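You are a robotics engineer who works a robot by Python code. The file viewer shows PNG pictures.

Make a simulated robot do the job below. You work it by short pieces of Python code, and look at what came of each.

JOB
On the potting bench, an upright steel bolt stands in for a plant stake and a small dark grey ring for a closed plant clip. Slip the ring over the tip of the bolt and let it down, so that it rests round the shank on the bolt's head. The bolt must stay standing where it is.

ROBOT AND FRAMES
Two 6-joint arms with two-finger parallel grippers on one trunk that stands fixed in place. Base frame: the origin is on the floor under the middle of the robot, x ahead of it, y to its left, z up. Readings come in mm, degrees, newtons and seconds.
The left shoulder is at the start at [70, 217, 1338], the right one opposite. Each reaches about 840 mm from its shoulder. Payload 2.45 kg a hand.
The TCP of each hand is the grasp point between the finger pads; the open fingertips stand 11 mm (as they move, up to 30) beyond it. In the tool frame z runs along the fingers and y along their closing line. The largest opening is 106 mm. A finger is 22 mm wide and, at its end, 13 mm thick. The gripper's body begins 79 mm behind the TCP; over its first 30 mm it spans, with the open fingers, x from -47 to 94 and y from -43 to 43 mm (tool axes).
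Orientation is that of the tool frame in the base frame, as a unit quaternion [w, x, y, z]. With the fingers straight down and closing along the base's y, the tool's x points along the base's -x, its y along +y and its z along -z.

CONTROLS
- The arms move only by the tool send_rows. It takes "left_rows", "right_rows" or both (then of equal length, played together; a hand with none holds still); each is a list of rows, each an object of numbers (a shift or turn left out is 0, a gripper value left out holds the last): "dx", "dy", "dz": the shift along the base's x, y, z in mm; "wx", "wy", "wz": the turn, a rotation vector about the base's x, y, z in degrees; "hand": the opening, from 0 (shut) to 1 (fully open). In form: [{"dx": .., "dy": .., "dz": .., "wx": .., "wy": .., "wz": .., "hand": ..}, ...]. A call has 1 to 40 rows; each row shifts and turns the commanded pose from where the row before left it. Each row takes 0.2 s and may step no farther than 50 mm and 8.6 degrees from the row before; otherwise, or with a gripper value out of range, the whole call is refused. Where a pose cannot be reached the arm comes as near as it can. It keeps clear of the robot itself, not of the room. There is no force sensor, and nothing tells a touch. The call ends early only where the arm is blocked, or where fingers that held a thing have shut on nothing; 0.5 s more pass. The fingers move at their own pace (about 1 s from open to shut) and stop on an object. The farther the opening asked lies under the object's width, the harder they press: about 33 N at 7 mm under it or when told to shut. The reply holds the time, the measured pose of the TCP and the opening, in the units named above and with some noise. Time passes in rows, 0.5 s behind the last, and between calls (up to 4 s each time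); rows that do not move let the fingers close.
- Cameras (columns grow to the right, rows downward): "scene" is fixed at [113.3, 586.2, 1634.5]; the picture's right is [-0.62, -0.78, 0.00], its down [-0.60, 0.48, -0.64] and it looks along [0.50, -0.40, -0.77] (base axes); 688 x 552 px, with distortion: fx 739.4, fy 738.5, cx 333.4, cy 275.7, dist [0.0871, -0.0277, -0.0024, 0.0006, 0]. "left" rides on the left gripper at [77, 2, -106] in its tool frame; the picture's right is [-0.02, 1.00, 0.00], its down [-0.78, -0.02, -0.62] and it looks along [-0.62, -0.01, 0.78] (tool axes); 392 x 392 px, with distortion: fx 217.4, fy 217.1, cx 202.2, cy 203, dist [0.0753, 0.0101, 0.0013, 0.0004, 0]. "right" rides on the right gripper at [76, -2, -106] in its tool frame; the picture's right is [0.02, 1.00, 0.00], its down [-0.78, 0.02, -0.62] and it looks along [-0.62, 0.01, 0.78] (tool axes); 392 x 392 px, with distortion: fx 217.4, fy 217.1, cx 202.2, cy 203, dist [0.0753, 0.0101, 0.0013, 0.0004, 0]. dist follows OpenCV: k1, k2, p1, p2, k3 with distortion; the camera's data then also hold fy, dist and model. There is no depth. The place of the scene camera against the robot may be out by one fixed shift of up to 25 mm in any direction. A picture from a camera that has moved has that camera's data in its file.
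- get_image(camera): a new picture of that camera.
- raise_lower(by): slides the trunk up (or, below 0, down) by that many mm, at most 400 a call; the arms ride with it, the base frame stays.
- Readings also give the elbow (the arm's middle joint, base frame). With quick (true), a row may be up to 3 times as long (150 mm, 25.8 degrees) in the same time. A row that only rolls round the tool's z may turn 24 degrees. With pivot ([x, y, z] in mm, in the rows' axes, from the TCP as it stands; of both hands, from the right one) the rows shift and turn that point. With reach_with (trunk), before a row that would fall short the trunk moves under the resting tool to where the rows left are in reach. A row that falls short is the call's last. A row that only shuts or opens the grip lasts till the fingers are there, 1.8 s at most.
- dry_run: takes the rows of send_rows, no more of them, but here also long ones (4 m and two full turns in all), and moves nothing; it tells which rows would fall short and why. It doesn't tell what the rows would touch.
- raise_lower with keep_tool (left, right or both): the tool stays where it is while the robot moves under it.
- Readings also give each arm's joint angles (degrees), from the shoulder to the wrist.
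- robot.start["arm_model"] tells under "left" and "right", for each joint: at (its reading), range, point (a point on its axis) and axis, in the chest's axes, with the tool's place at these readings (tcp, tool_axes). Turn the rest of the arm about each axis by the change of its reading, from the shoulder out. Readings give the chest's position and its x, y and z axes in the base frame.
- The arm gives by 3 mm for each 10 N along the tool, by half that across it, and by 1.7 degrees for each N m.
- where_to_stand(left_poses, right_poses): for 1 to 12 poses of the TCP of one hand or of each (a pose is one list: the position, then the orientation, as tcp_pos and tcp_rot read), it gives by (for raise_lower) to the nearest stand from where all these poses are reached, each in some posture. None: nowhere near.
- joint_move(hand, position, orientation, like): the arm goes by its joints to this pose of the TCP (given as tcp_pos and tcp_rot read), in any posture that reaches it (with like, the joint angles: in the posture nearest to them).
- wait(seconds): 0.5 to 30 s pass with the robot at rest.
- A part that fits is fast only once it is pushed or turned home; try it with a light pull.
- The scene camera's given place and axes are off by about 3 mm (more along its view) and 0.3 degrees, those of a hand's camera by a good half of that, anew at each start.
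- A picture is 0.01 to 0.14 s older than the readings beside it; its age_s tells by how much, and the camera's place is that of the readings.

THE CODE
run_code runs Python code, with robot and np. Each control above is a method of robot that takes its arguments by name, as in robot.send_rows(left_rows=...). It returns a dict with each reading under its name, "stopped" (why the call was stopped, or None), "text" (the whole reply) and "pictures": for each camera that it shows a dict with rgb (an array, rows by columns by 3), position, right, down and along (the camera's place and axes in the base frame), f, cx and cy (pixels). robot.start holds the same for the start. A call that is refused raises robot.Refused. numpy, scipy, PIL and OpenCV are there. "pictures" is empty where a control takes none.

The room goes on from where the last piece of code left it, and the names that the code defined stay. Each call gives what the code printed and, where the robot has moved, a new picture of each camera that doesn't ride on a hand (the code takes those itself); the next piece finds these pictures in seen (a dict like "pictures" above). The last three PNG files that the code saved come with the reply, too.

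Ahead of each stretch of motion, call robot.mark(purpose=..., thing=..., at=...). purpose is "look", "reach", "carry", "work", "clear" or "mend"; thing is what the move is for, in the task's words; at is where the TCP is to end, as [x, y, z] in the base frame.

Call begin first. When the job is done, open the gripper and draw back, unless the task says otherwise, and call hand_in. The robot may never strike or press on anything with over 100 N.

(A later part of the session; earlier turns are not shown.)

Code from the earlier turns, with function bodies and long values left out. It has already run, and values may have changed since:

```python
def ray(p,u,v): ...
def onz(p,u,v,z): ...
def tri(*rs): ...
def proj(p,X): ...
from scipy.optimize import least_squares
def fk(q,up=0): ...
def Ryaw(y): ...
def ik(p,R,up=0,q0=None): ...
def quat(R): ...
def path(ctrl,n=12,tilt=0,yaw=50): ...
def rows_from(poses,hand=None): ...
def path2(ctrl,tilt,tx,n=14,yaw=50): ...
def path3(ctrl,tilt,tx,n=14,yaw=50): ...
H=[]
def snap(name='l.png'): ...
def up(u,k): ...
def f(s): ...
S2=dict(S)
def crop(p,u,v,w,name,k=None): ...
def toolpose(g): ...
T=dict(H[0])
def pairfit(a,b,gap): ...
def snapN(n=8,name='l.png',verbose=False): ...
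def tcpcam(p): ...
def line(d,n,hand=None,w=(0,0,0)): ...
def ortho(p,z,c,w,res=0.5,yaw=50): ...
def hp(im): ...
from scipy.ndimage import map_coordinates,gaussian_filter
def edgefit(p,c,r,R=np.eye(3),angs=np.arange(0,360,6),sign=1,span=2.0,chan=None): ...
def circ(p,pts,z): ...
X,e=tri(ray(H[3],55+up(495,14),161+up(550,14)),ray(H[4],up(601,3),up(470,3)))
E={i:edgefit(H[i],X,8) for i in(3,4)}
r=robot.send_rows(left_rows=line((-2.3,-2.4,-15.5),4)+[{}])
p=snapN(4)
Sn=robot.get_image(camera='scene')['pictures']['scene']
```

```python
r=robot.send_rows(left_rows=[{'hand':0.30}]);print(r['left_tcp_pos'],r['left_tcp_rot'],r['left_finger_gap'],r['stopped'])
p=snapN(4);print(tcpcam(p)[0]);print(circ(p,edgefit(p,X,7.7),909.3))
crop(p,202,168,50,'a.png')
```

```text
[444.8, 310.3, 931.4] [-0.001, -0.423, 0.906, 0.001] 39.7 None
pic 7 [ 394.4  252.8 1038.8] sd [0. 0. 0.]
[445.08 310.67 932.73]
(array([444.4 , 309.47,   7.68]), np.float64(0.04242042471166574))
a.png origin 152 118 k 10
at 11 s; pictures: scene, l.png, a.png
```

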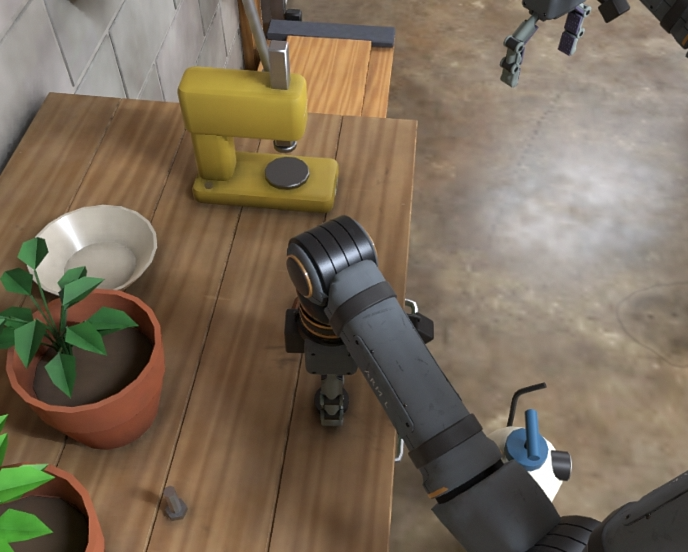

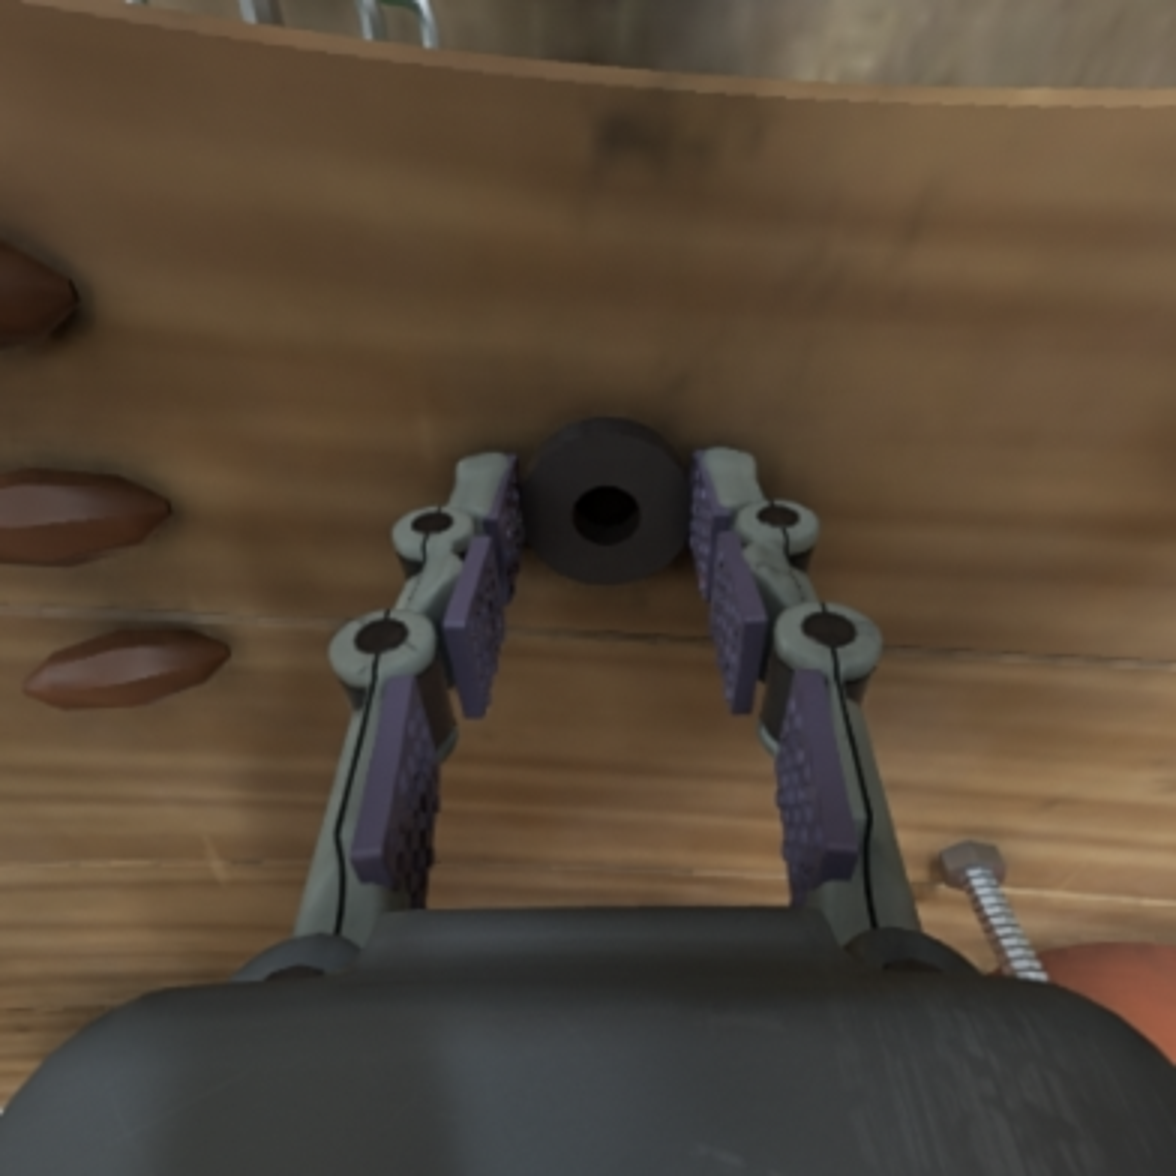

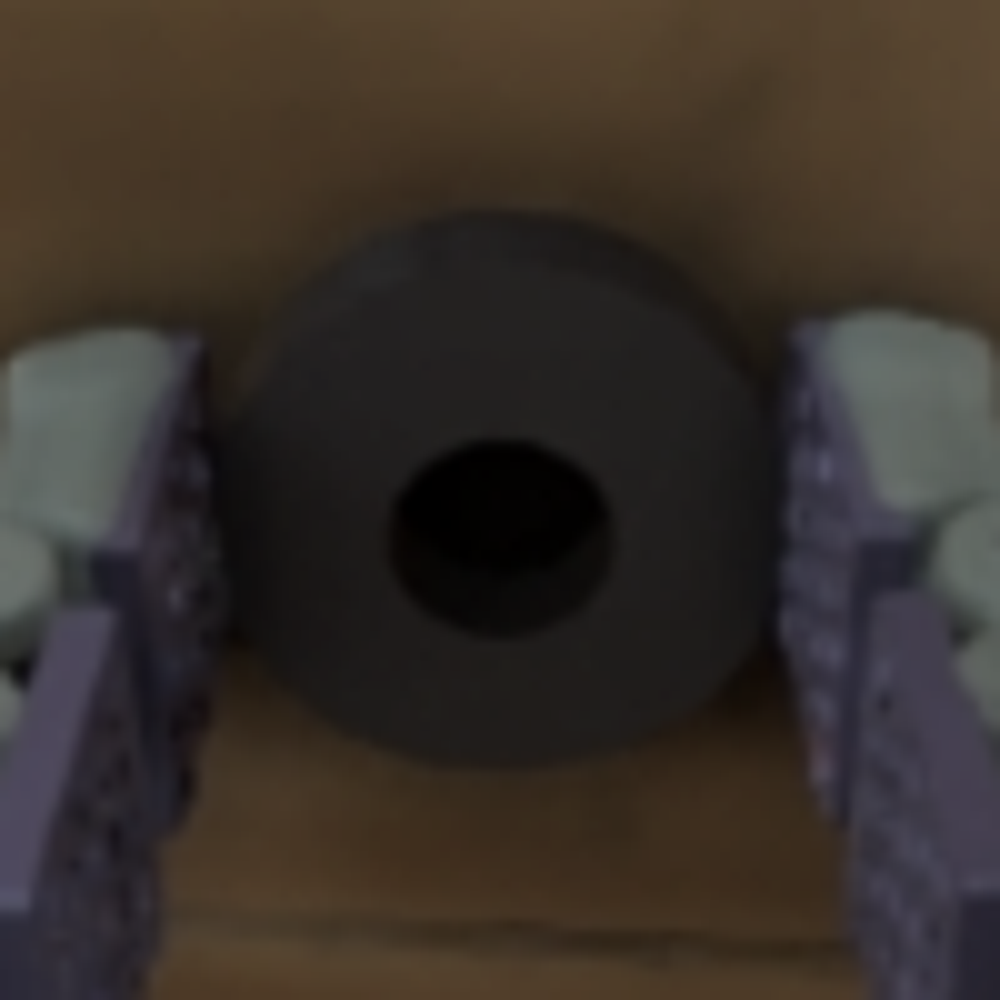

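```python
tp,tR=tcpcam(H[7]);ringT=tR.T@(np.array([444.4,309.47,909.3])-tp);print(ringT)
n=11;t=np.linspace(0,1,n+1);s=(0.25*t+0.75*(3*t*t-2*t**3))[:,None]
B=np.array([[0,0,0],[0,0,50],[-25,70,58],[-28,157,58.]])
pts=(1-s)**3*B[0]+3*s*(1-s)**2*B[1]+3*s*s*(1-s)*B[2]+s**3*B[3]
rows=rows_from([(x,np.eye(3)) for x in pts])+[{}]
d=robot.dry_run(left_rows=rows)['text'];print(d)
if d.startswith('every'):
    robot.mark(purpose='carry',thing='small dark grey ring',at=[445,511,986])
    r=robot.send_rows(left_rows=rows);print(r['left_tcp_pos'],r['left_tcp_rot'],r['left_finger_gap'],r['stopped'])
    p=snapN(4);print(tcpcam(p)[0]);crop(p,204,185,50,'a.png')
```

```text
[ 1.34 -0.32 23.43]
every row is in reach
[414.8, 466.9, 987.4] [-0.001, -0.423, 0.906, 0.001] 39.7 None
pic 8 [ 363.9  411.2 1094.4] sd [0. 0. 0.]
[414.39 468.87 988.13]
a.png origin 154 135 k 10
at 14 s; pictures: scene, l.png, a.png
```

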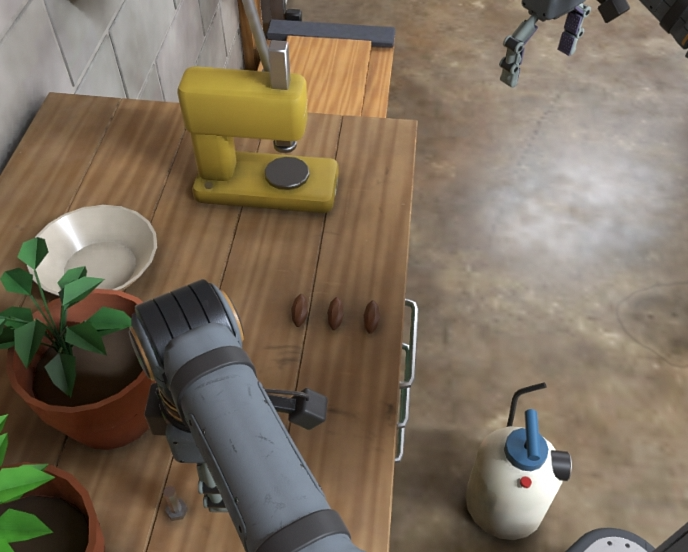

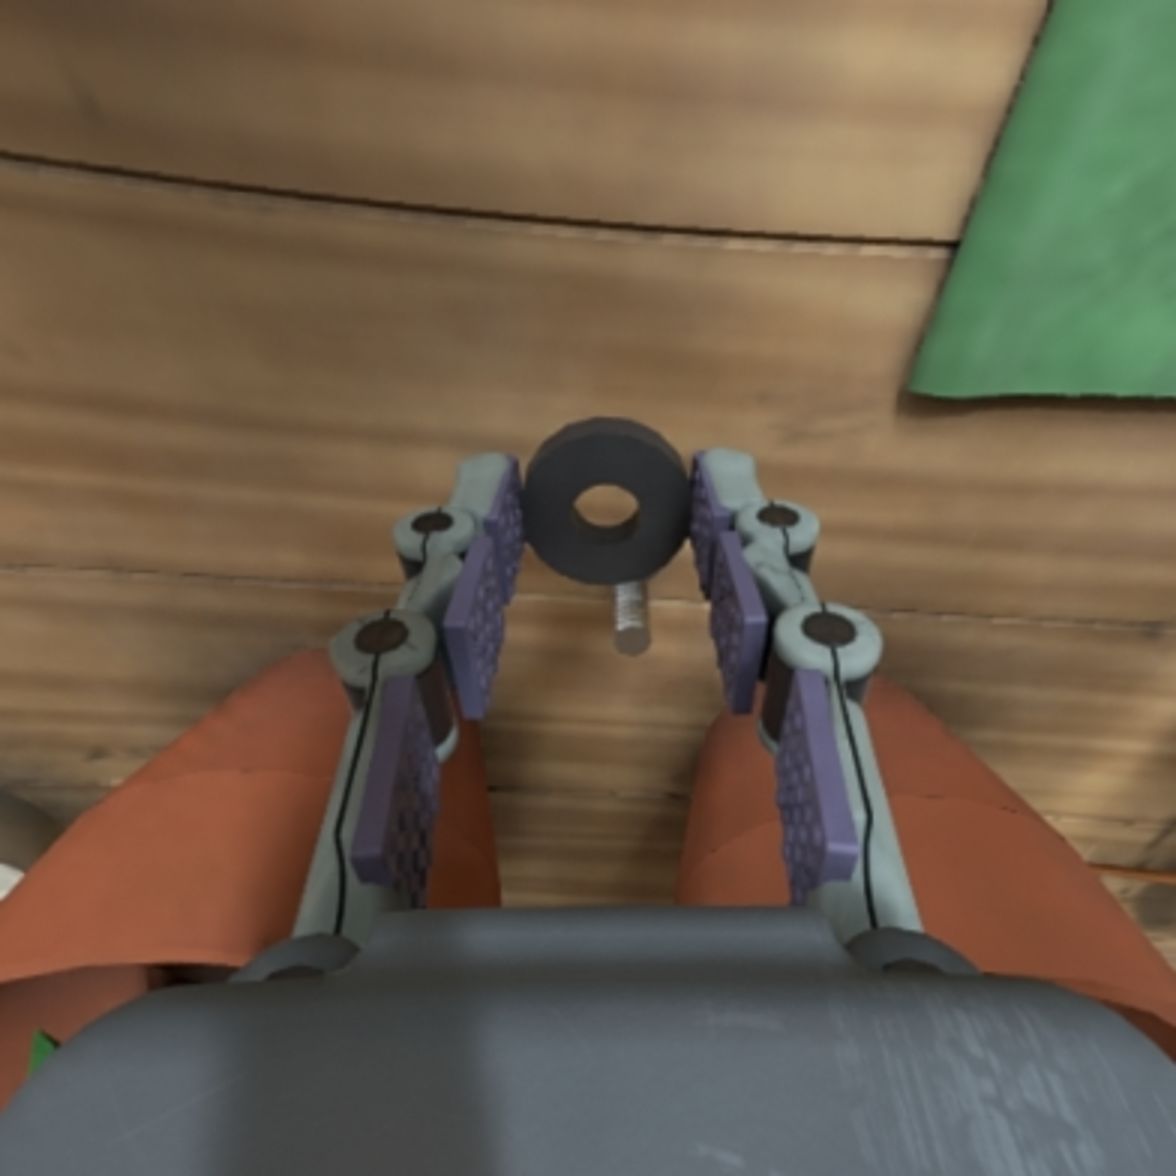

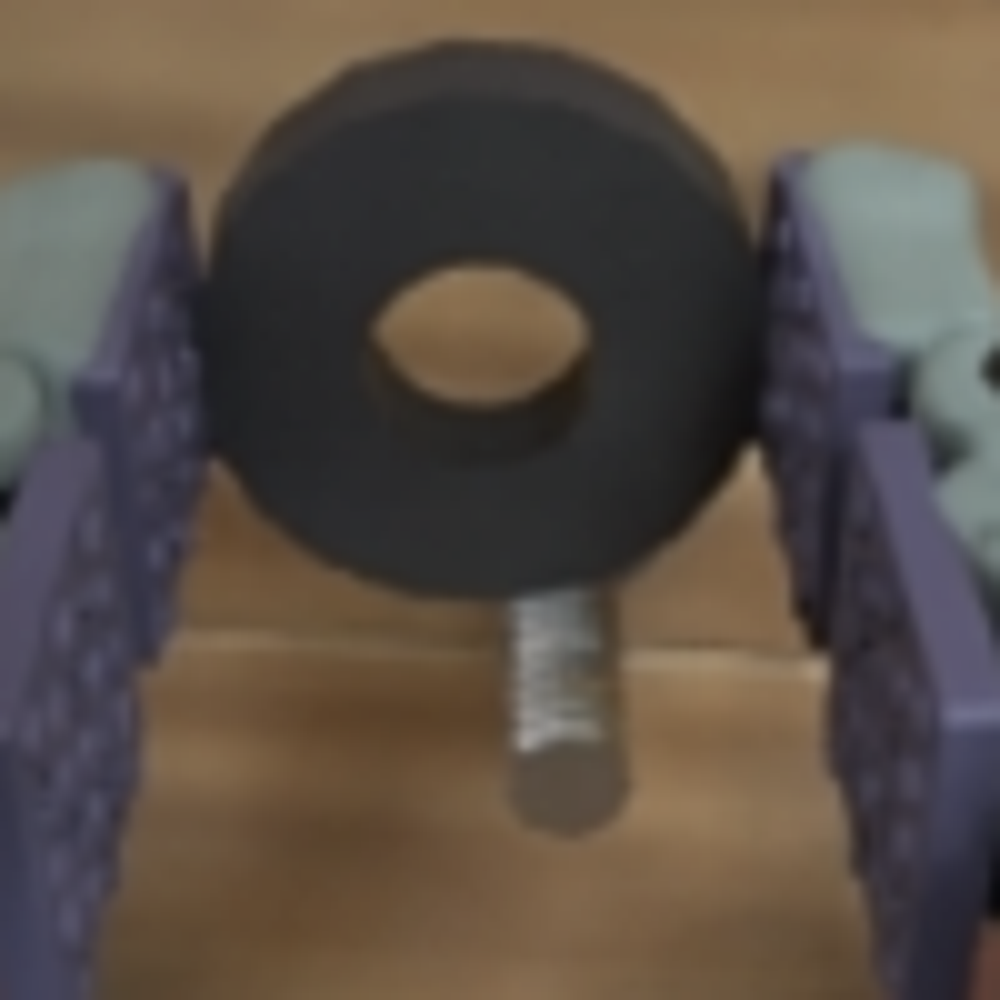

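```python
p=snapN(10)
def sceneN(n=8):
    ps=[robot.get_image(camera='scene')['pictures']['scene'] for i in range(n)]
    q=dict(S2);q['rgb']=np.mean([x['rgb'] for x in ps],0).round().astype(np.uint8);return q
S8=sceneN()
crop(p,210,208,16,'a.png');crop(H[4],335,308,16,'b.png');crop(S8,200,495,45,'c.png')
# ring in the tool frame
def ringfit(p,x0):
    Tp=dict(T);Tp['rgb']=p['rgb']
    c=np.array(x0);b=c+[0,0,8.3]
    sets=[(edgefit(Tp,c,7.7,angs=np.arange(-65,66,5),sign=-1),0,0),(edgefit(Tp,b,7.7,angs=np.arange(120,241,5),sign=-1),1,0),
          (edgefit(Tp,b,19.6,angs=np.arange(-60,61,3),sign=1),1,1),(edgefit(Tp,c,19.6,angs=np.r_[np.arange(120,145,3),np.arange(180,241,3)],sign=1),0,1)]
    def f(a):
        e=[]
        for pts,bot,out in sets:
            Xs=np.array([onz(Tp,*q,c[2]+bot*a[2]) for q in pts]);e+=list(np.linalg.norm(Xs[:,:2]-a[:2],axis=1)-a[3+out])
        return e
    s=least_squares(f,[c[0],c[1],8.3,7.7,19.6]);return s.x,np.std(s.fun)
print(ringfit(p,ringT))
```

```text
pic 9 [ 363.9  411.2 1094.4] sd [0. 0. 0.]
a.png origin 194 192 k 31
b.png origin 319 292 k 31
c.png origin 155 450 k 11
(array([ 1.45, -0.34,  8.69,  7.86, 19.64]), np.float64(0.09416926085382708))
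at 14 s; pictures: a.png, b.png, c.png
```

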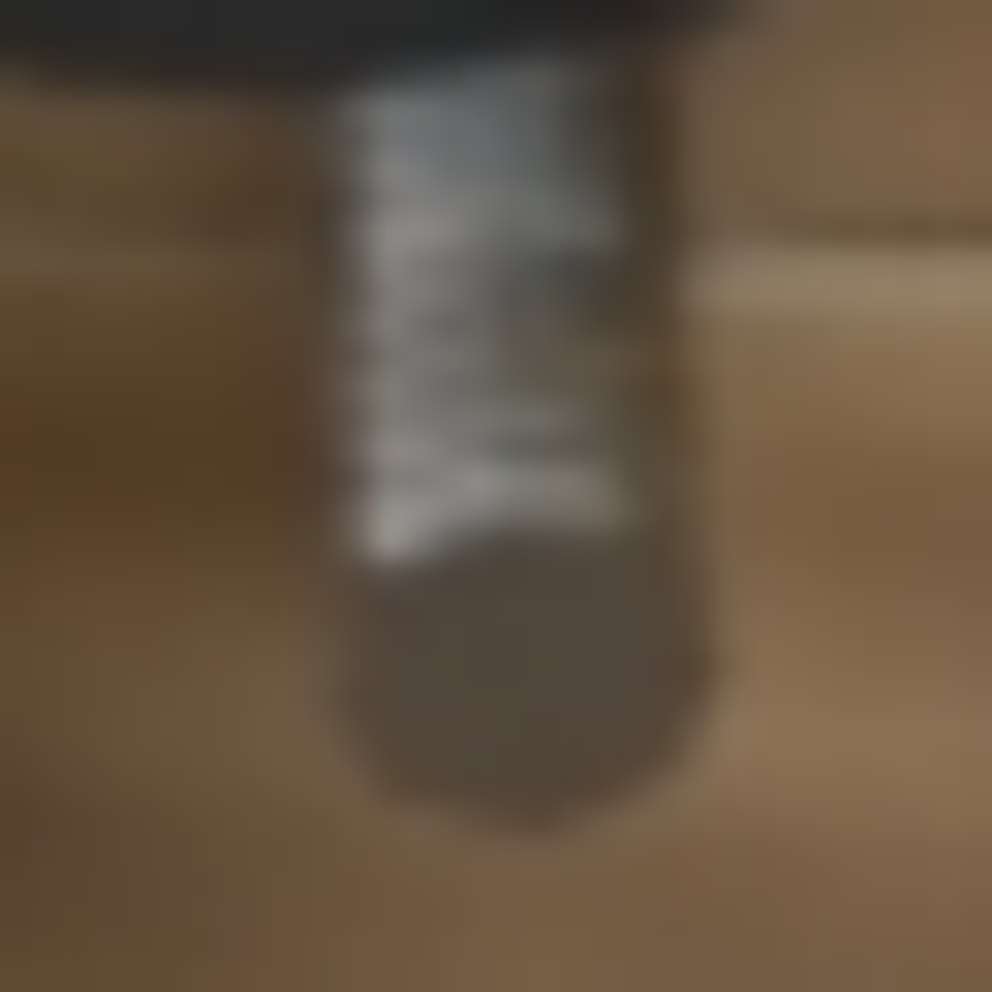

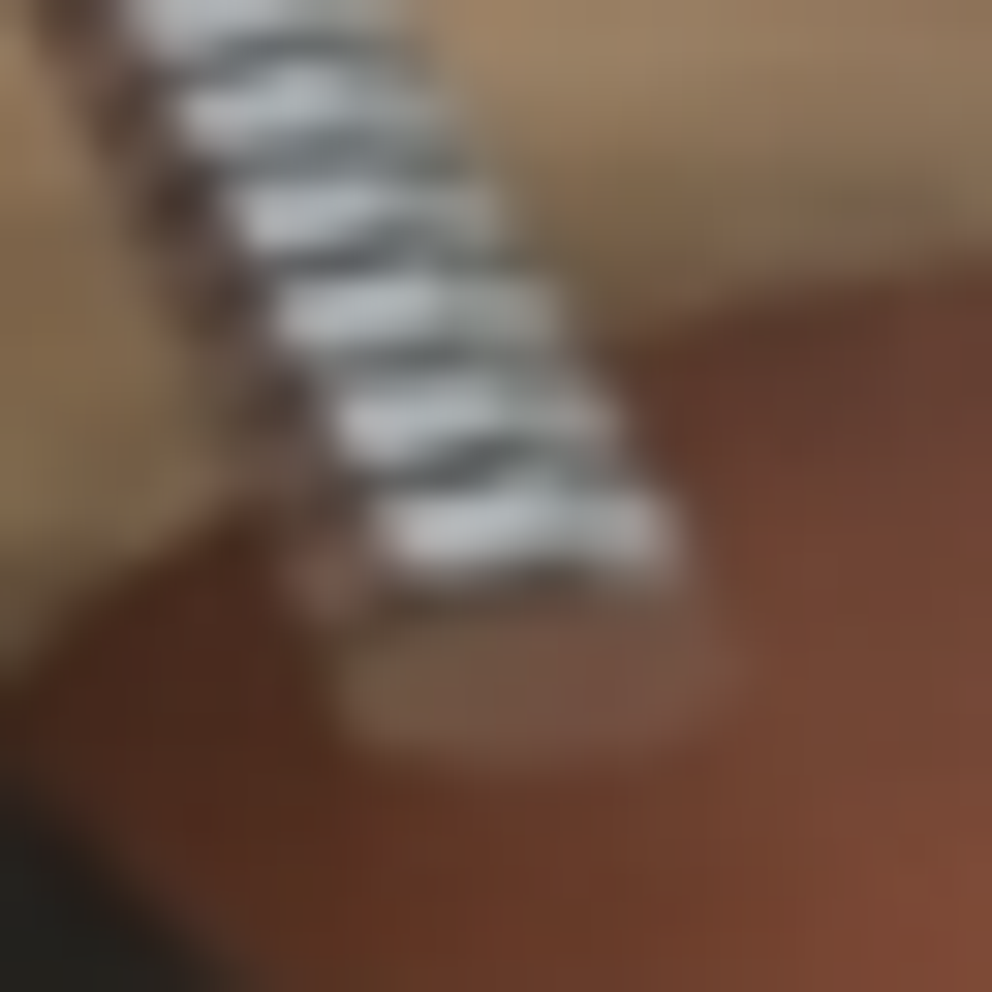

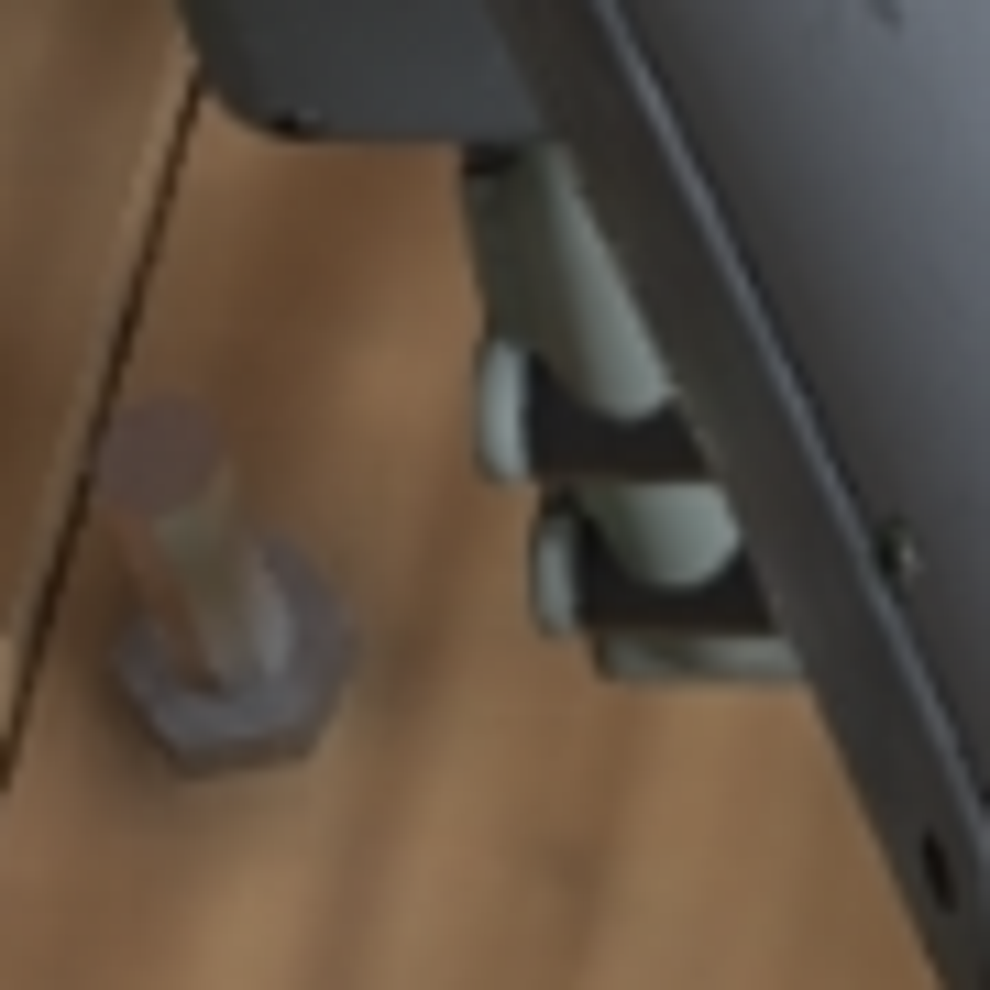

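```python
r9=ray(H[9],194+up(522,31),192+up(680,31));r4=ray(H[4],319+up(535,31),292+up(688,31));r0=ray(H[0],204+up(535,16),245+up(737,16));rs=ray(S2,149+up(412,20),478+up(271,20))
print(tri(r9,r4),tri(r9,r0),tri(r9,r4,r0),tri(r9,rs),tri(r9,r4,r0,rs),sep='\n')
tp,tR=tcpcam(H[9]);rc=tp+tR@np.array([1.45,-0.34,23.43]);print('ring top',rc,tR[:,2]*57.3)
for z in (945,946,947,948,949):
    o,d=r9;Xt=o+d*(z-o[2])/d[2];print(z,Xt,Xt-rc)
print('dia',np.linalg.norm(onz(H[9],194+up(325,31),213.4,947)-onz(H[9],194+up(718,31),213.4,947)))
# scene-camera check: finger centre line vs. model, at the grasp and now
for i,obs in((6,(292+up(473,12),360+up(745,12))),(4,(292+up(440,12),360+up(660,12))),(9,(155+up(683,11),450+up(586,11)))):
    a,Ra=tcpcam(H[i]);o,d=ray(S2,*obs);o=Ra.T@(o-a);d=Ra.T@d
    print(i,[o+d*(z-o[2])/d[2] for z in (-10,0)])
print('ring by scene',onz(S2,292+up(475,12),360+up(490,12),909.3), onz(S2,335+up(510,20),452+up(476,20),909.3),onz(H[0],up(607.5,3),up(394,3),909.3))
```

```text
(array([444.1 , 513.78, 945.73]), [0.45, 0.45])
(array([444.39, 512.74, 946.44]), [1.21, 1.21])
(array([444.34, 512.7 , 946.46]), [1.18, 0.07, 1.24])
(array([443.39, 511.67, 949.05]), [1.4, 1.4])
(array([444.36, 511.81, 947.23]), [1.74, 0.49, 0.71, 1.37])
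ring top [413.62 467.51 964.71] [ -0.23  -0.06 -57.3 ]
945 [443.98 514.11 945.  ] [ 30.36  46.6  -19.71]
946 [443.45 513.42 946.  ] [ 29.82  45.91 -18.71]
947 [442.91 512.73 947.  ] [ 29.29  45.22 -17.71]
948 [442.37 512.04 948.  ] [ 28.75  44.53 -16.71]
949 [441.84 511.35 949.  ] [ 28.22  43.84 -15.71]
dia 11.377856091253495
6 [array([  1.38,  47.37, -10.  ]), array([ 1.22, 41.89,  0.  ])]
4 [array([  1.43,  45.7 , -10.  ]), array([ 1.17, 40.08,  0.  ])]
9 [array([  3.7 ,  35.45, -10.  ]), array([ 1.95, 31.25,  0.  ])]
ring by scene [443.12 311.96 909.3 ] [354.43 343.82 909.3 ] [354.19 343.3  909.3 ]
at 14 s; pictures: none, as the robot has not moved
```

```python
robot.mark(purpose='carry',thing='small dark grey ring',at=[444.3,513.5,983])
r=robot.send_rows(left_rows=line((29.2,45.8,-5.5),7)+[{}]);print(r['left_tcp_pos'],r['left_tcp_rot'],r['left_finger_gap'],r['stopped'])
p=snapN(8);tp,tR=tcpcam(p);RT=np.array([1.45,-0.34,23.43]);print(tp,tp+tR@RT);crop(p,202,168,33,'a.png')
S9=sceneN();crop(S9,180,495,45,'c.png')
```

```text
[444.7, 513.0, 981.9] [-0.001, -0.422, 0.907, 0.0] 39.7 None
pic 10 [ 393.7  454.8 1090.3] sd [0. 0. 0.]
[444.11 512.3  983.9 ] [443.32 510.91 960.47]
a.png origin 169 135 k 15
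c.png origin 135 450 k 11
at 16 s; pictures: scene, l.png, a.png, c.png
```

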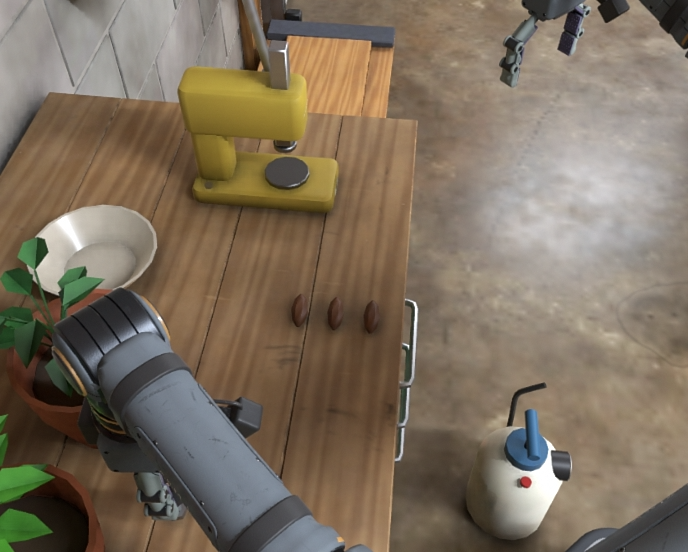

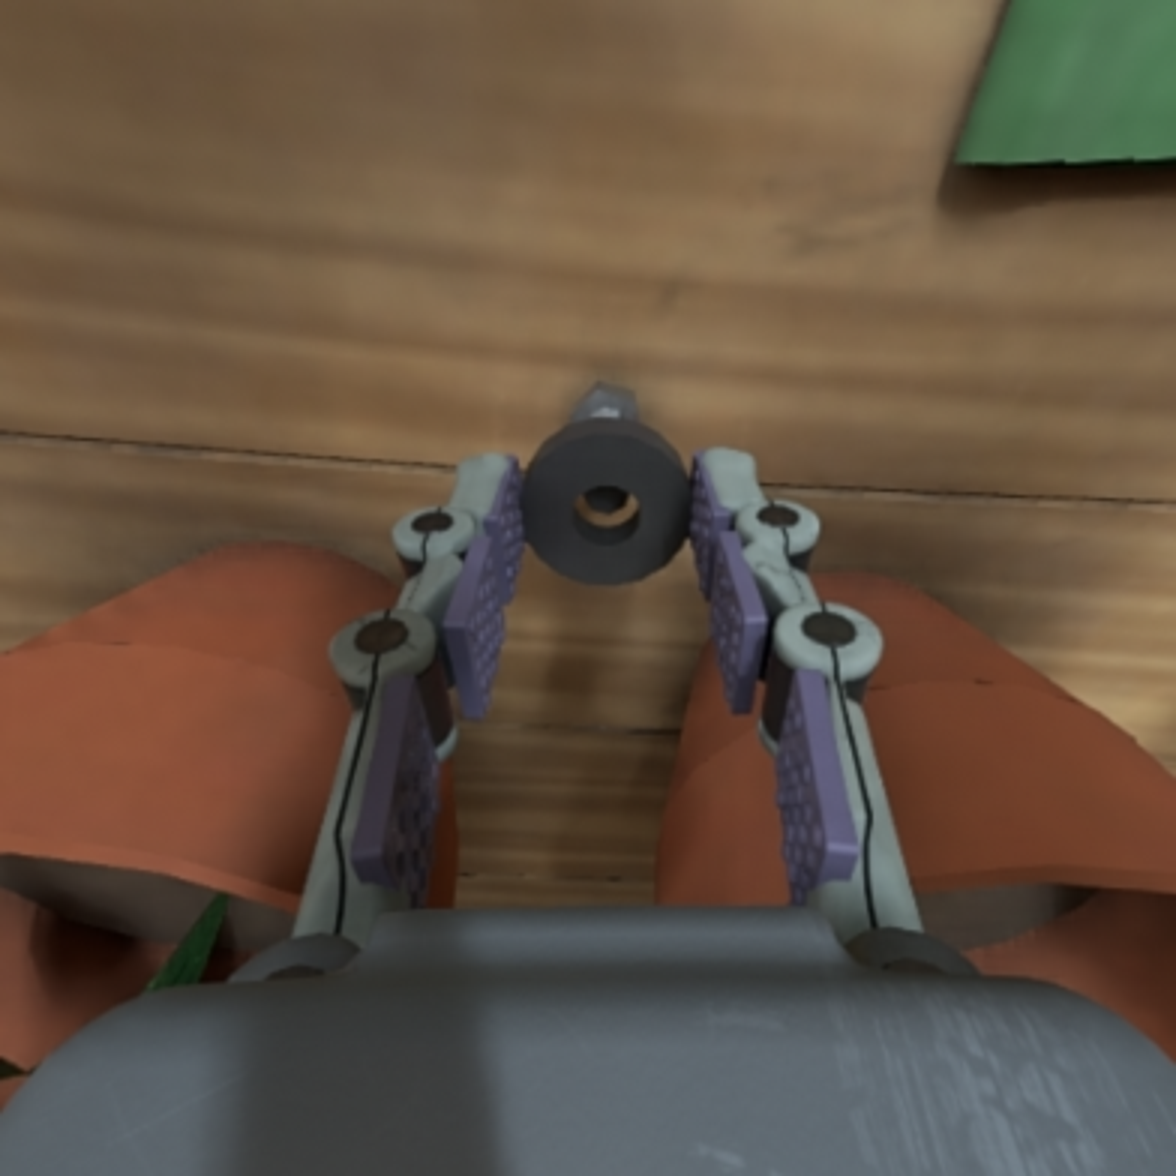

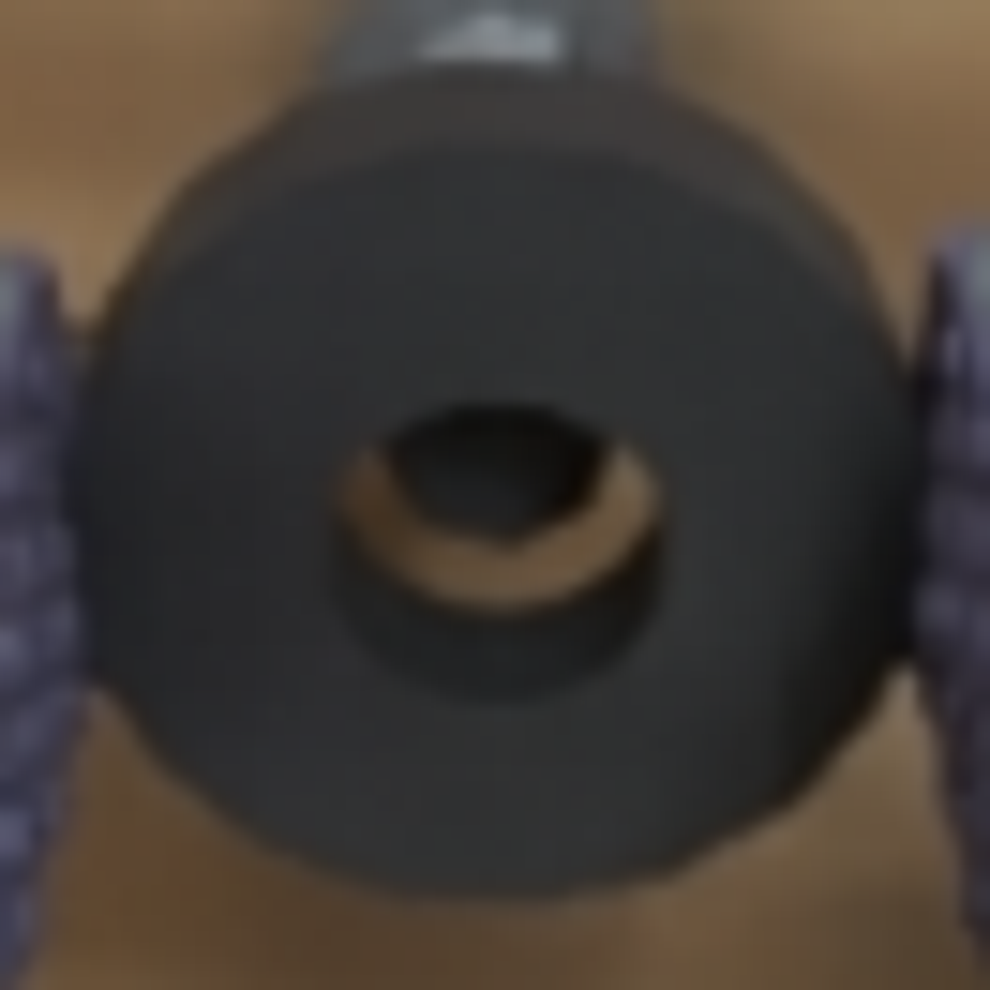

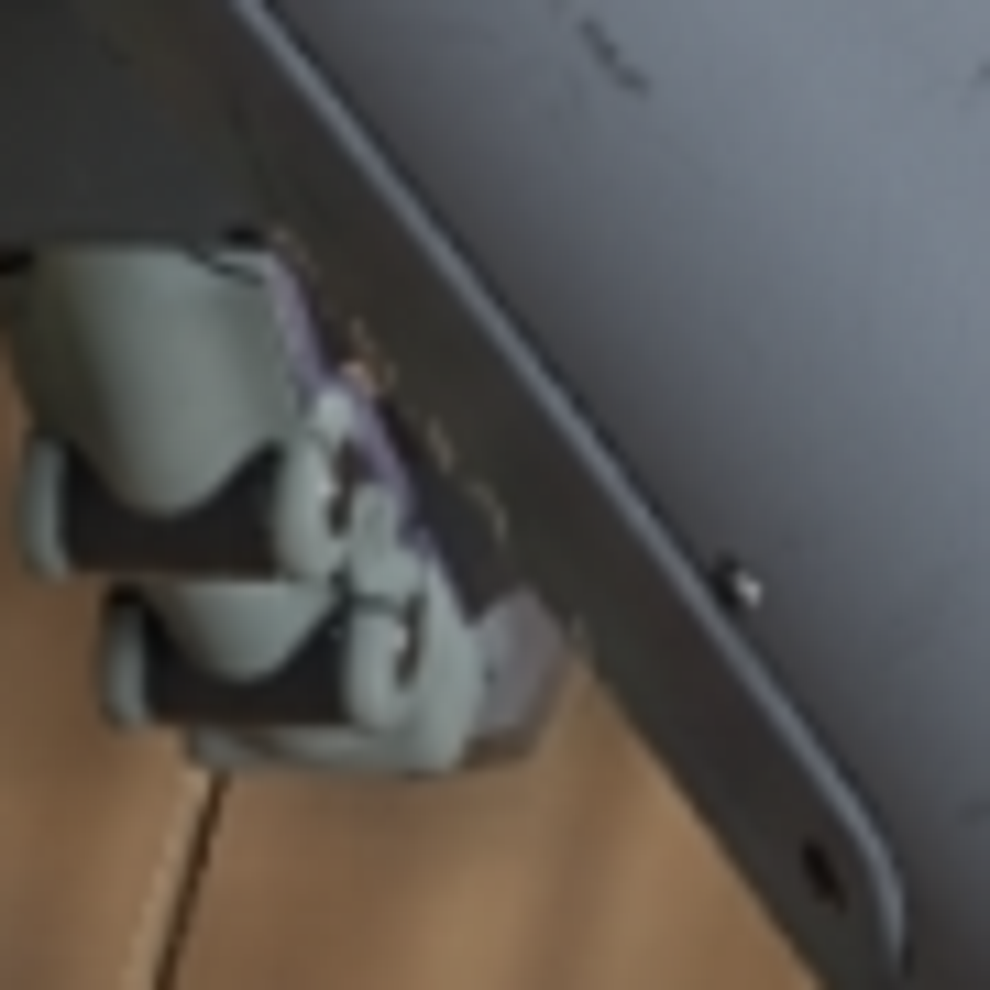

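```python
p=H[10];tp,tR=tcpcam(p);rc=tp+tR@RT
c0=onz(p,169+up(498,15),135+up(442,15),946.5)
Et=edgefit(p,c0,5.7,R=tR,angs=np.arange(105,256,6),sign=1,span=1.3,chan=[1,0,0])
for z in (945,946,947,948,949):
    a,e=circ(p,Et,z)
    Xs=np.array([onz(p,*q,z) for q in Et])[:,:2]
    b=least_squares(lambda a:np.linalg.norm(Xs-a,axis=1)-5.6,a[:2]).x
    print(z,a,round(e,2),b,'tool off',(tR.T@(np.r_[b,z]-rc)))
r10=ray(p,*proj(p,np.r_[b,z])[0])
print(tri(r10,r9),tri(r10,r4),tri(r10,r0),tri(r10,r9,r4,r0),sep='\n')
for z in (905,907,909):print(z,tR.T@(onz(p,169+up(492,15),135+up(12,15),z)-rc)-[5.7,0,0])
crop(p,202,135,16,'a.png')
```

```text
945 [445.11 512.98   5.52] 0.06 [445.05 512.91] tool off [-2.72 -0.07 15.46]
946 [444.75 512.58   5.48] 0.06 [444.66 512.47] tool off [-2.13 -0.06 14.46]
947 [444.4  512.18   5.45] 0.06 [444.28 512.04] tool off [-1.55 -0.04 13.47]
948 [444.05 511.78   5.41] 0.06 [443.89 511.6 ] tool off [-0.96 -0.02 12.47]
949 [443.69 511.38   5.37] 0.06 [443.51 511.16] tool off [-0.37 -0.01 11.47]
(array([443.51, 512.29, 947.13]), [0.76, 0.76])
(array([444.23, 512.07, 946.71]), [0.08, 0.08])
(array([444.62, 511.75, 947.06]), [0.46, 0.46])
(array([444.22, 512.31, 946.68]), [0.24, 1.3, 0.1, 1.13])
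905 [-2.21 -0.36 55.49]
907 [-1.43 -0.33 53.5 ]
909 [-0.65 -0.3  51.5 ]
a.png origin 186 119 k 31
at 16 s; pictures: a.png
```

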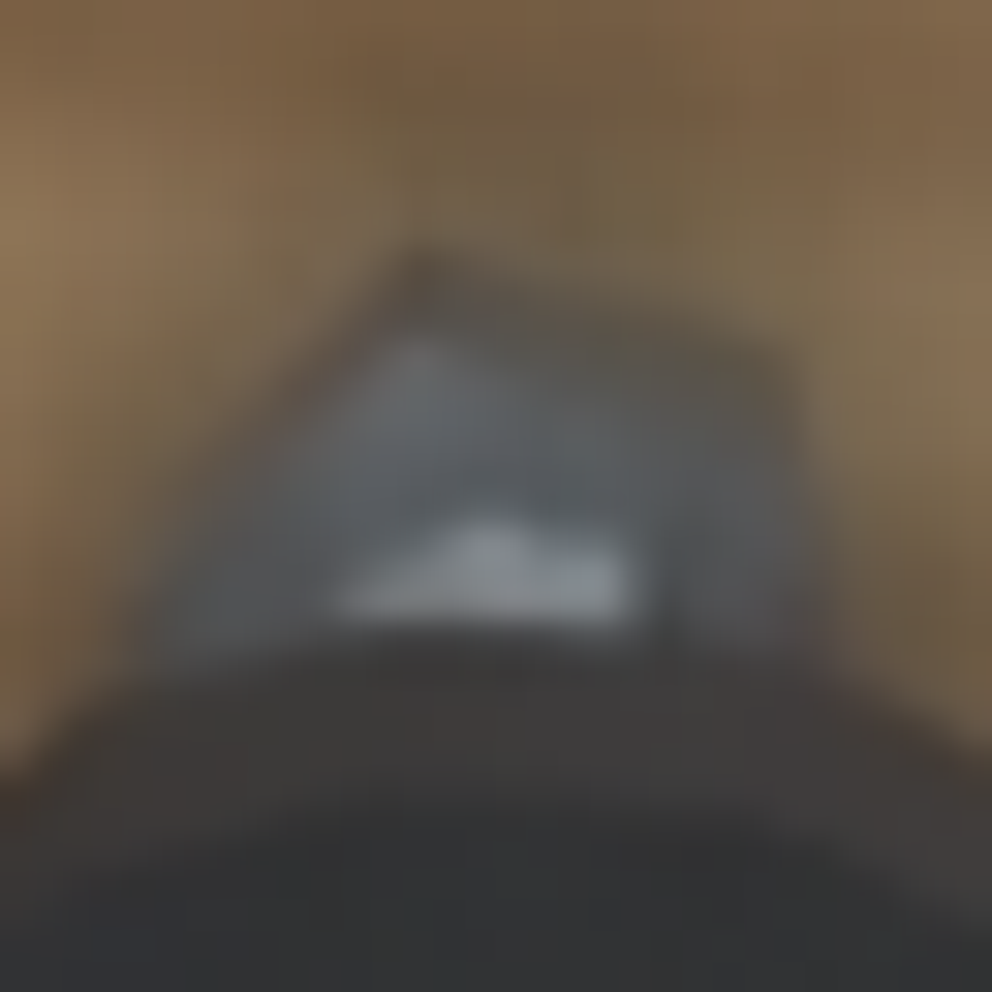

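```python
robot.mark(purpose='carry',thing='small dark grey ring',at=[445,513.5,940])
def chk(zt=946.8,angs=np.arange(105,256,6)):
    p=snapN(6);tp,tR=tcpcam(p);rc=tp+tR@RT;print('tcp',tp,'ring top',rc);crop(p,202,168,33,'a.png')
    c=np.array([444.3,512.1,zt])
    for it in range(2):
        Et=edgefit(p,c,5.6,R=tR,angs=angs,sign=1,span=1.5,chan=[1,0,0]);Xs=np.array([onz(p,*q,zt) for q in Et])[:,:2]
        s=least_squares(lambda a:np.linalg.norm(Xs-a,axis=1)-5.55,c[:2],loss='soft_l1',f_scale=0.2);c=np.r_[s.x,zt]
    print('tip',c,'off',tR.T@(c-rc),np.std(s.fun))
r=robot.send_rows(left_rows=line((0.9,1.1,-5),3)+[{}]);print(r['left_tcp_pos'],r['left_tcp_rot'],r['left_finger_gap'],r['stopped'])
chk()
```

```text
[444.8, 515.5, 978.8] [-0.001, -0.422, 0.907, 0.0] 39.7 None
pic 11 [ 393.5  458.3 1084.6] sd [0. 0. 0.]
tcp [443.97 515.98 978.32] ring top [443.2  514.63 954.9 ]
a.png origin 169 135 k 15
tip [443.34 513.32 946.8 ] off [ 0.89 -0.97  8.1 ] 0.08009862062418438
at 17 s; pictures: scene, l.png, a.png
```

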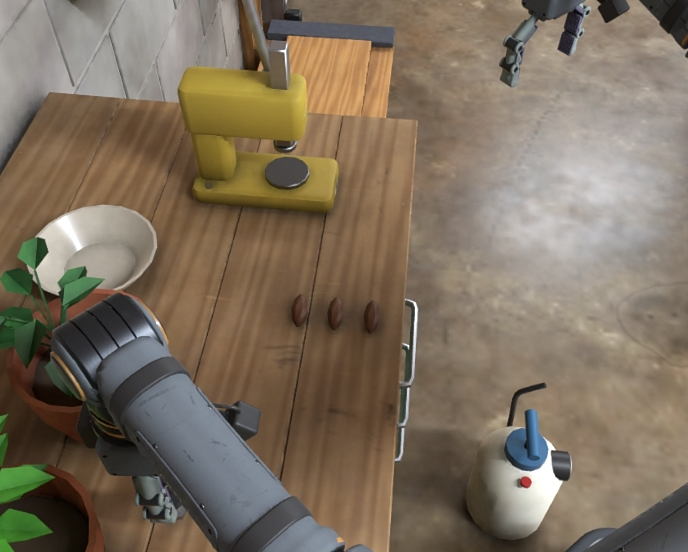

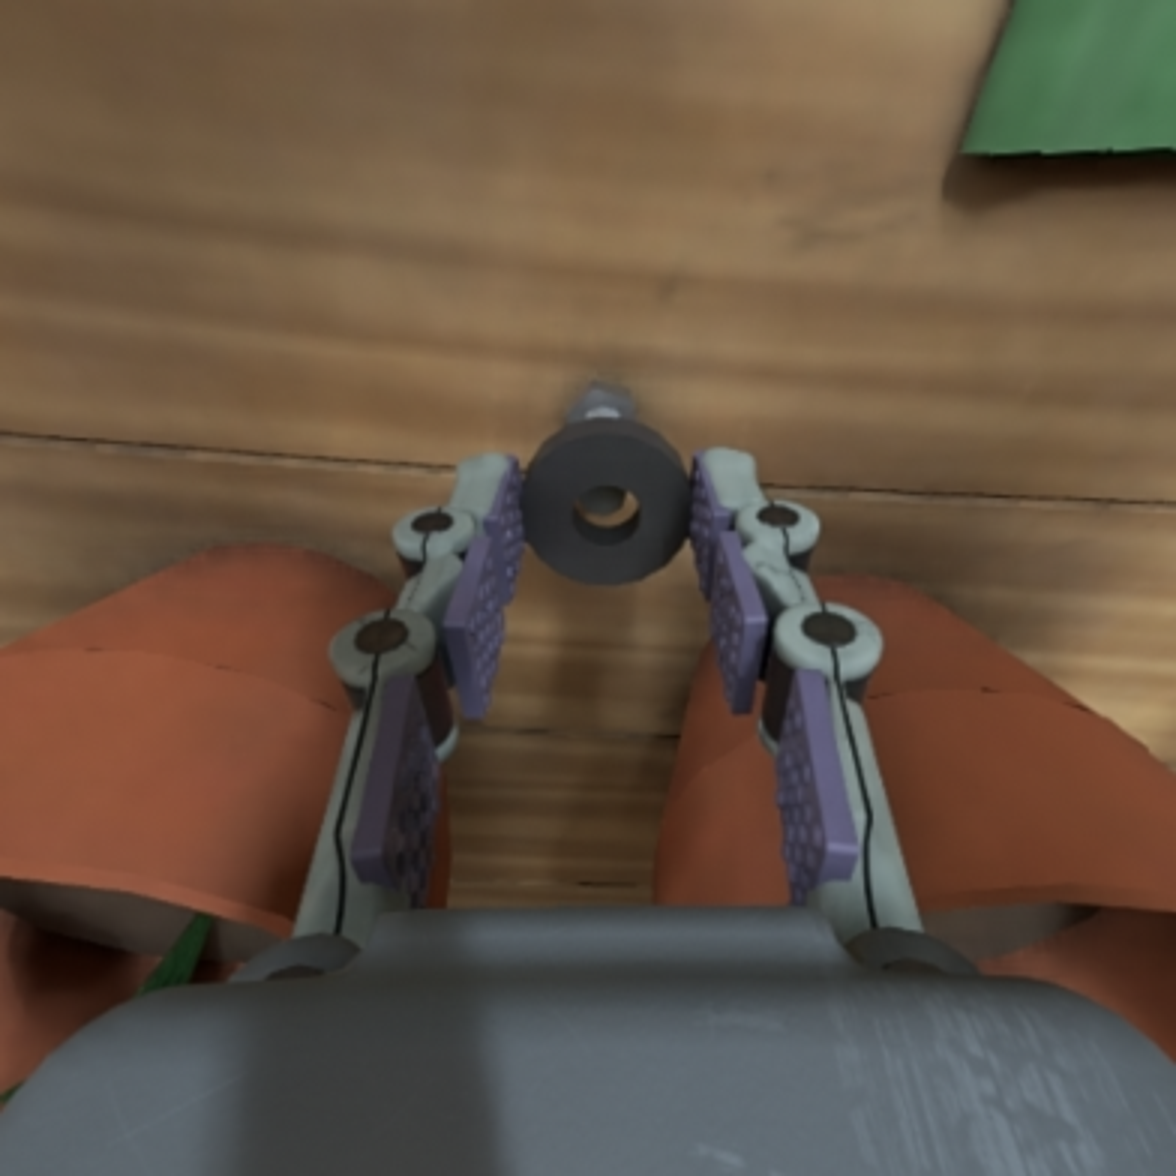

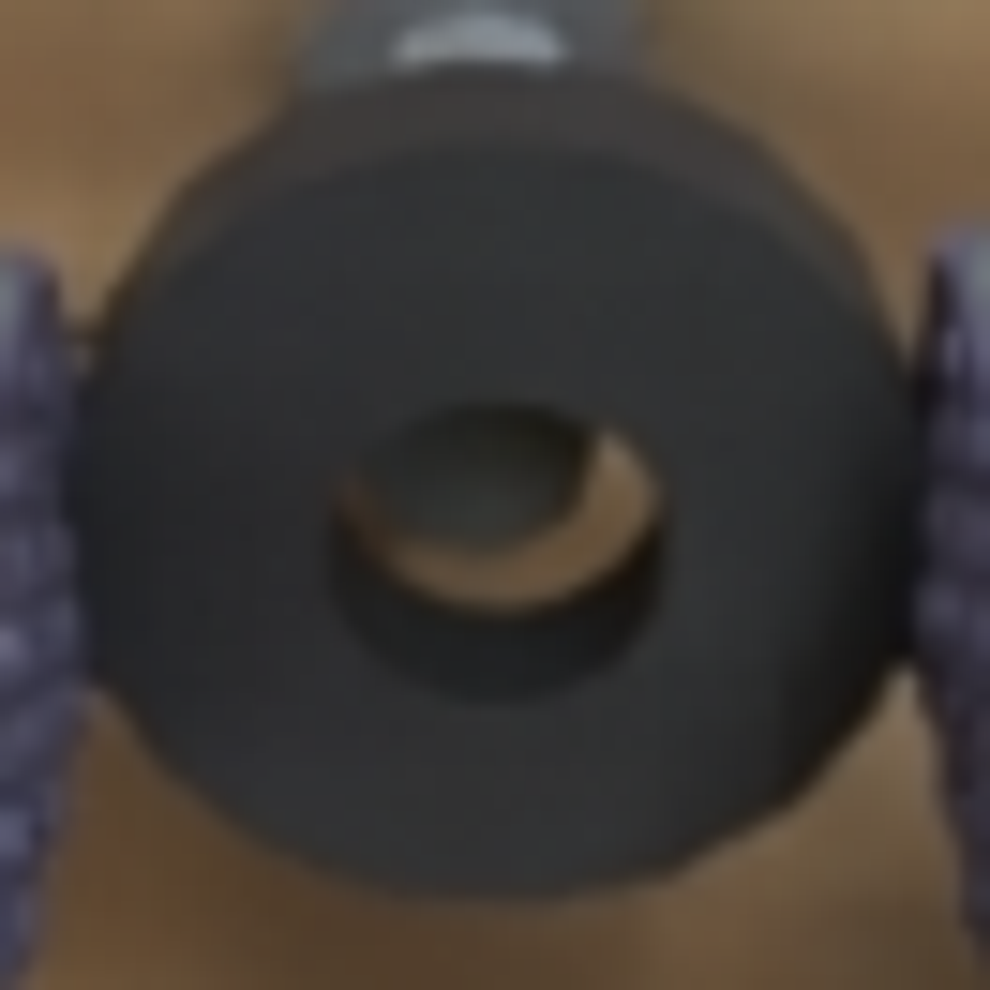

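```python
r=robot.send_rows(left_rows=[dict(dx=0.1,dy=-0.7,dz=-1.5),dict(dx=0.1,dy=-0.5,dz=-3.5),dict(dz=-4),dict(dz=-3.5),dict(dz=-1.5),{}]);print(r['left_tcp_pos'],r['left_tcp_rot'],r['left_finger_gap'],r['stopped'])
p=snapN(6);tp,tR=tcpcam(p);rc=tp+tR@RT;print('tcp',tp,'ring top',rc);crop(p,202,168,33,'a.png')
print((proj(p,[rc[0],rc[1],946.8])[0]-[169,135]+0.5)*15)
```

```text
[446.0, 513.7, 963.7] [-0.001, -0.422, 0.906, 0.0] 39.7 None
pic 12 [ 394.2  456.2 1070.5] sd [0. 0. 0.]
tcp [444.74 513.82 964.22] ring top [443.97 512.47 940.79]
a.png origin 169 135 k 15
[496.58 624.91]
at 19 s; pictures: scene, l.png, a.png
```

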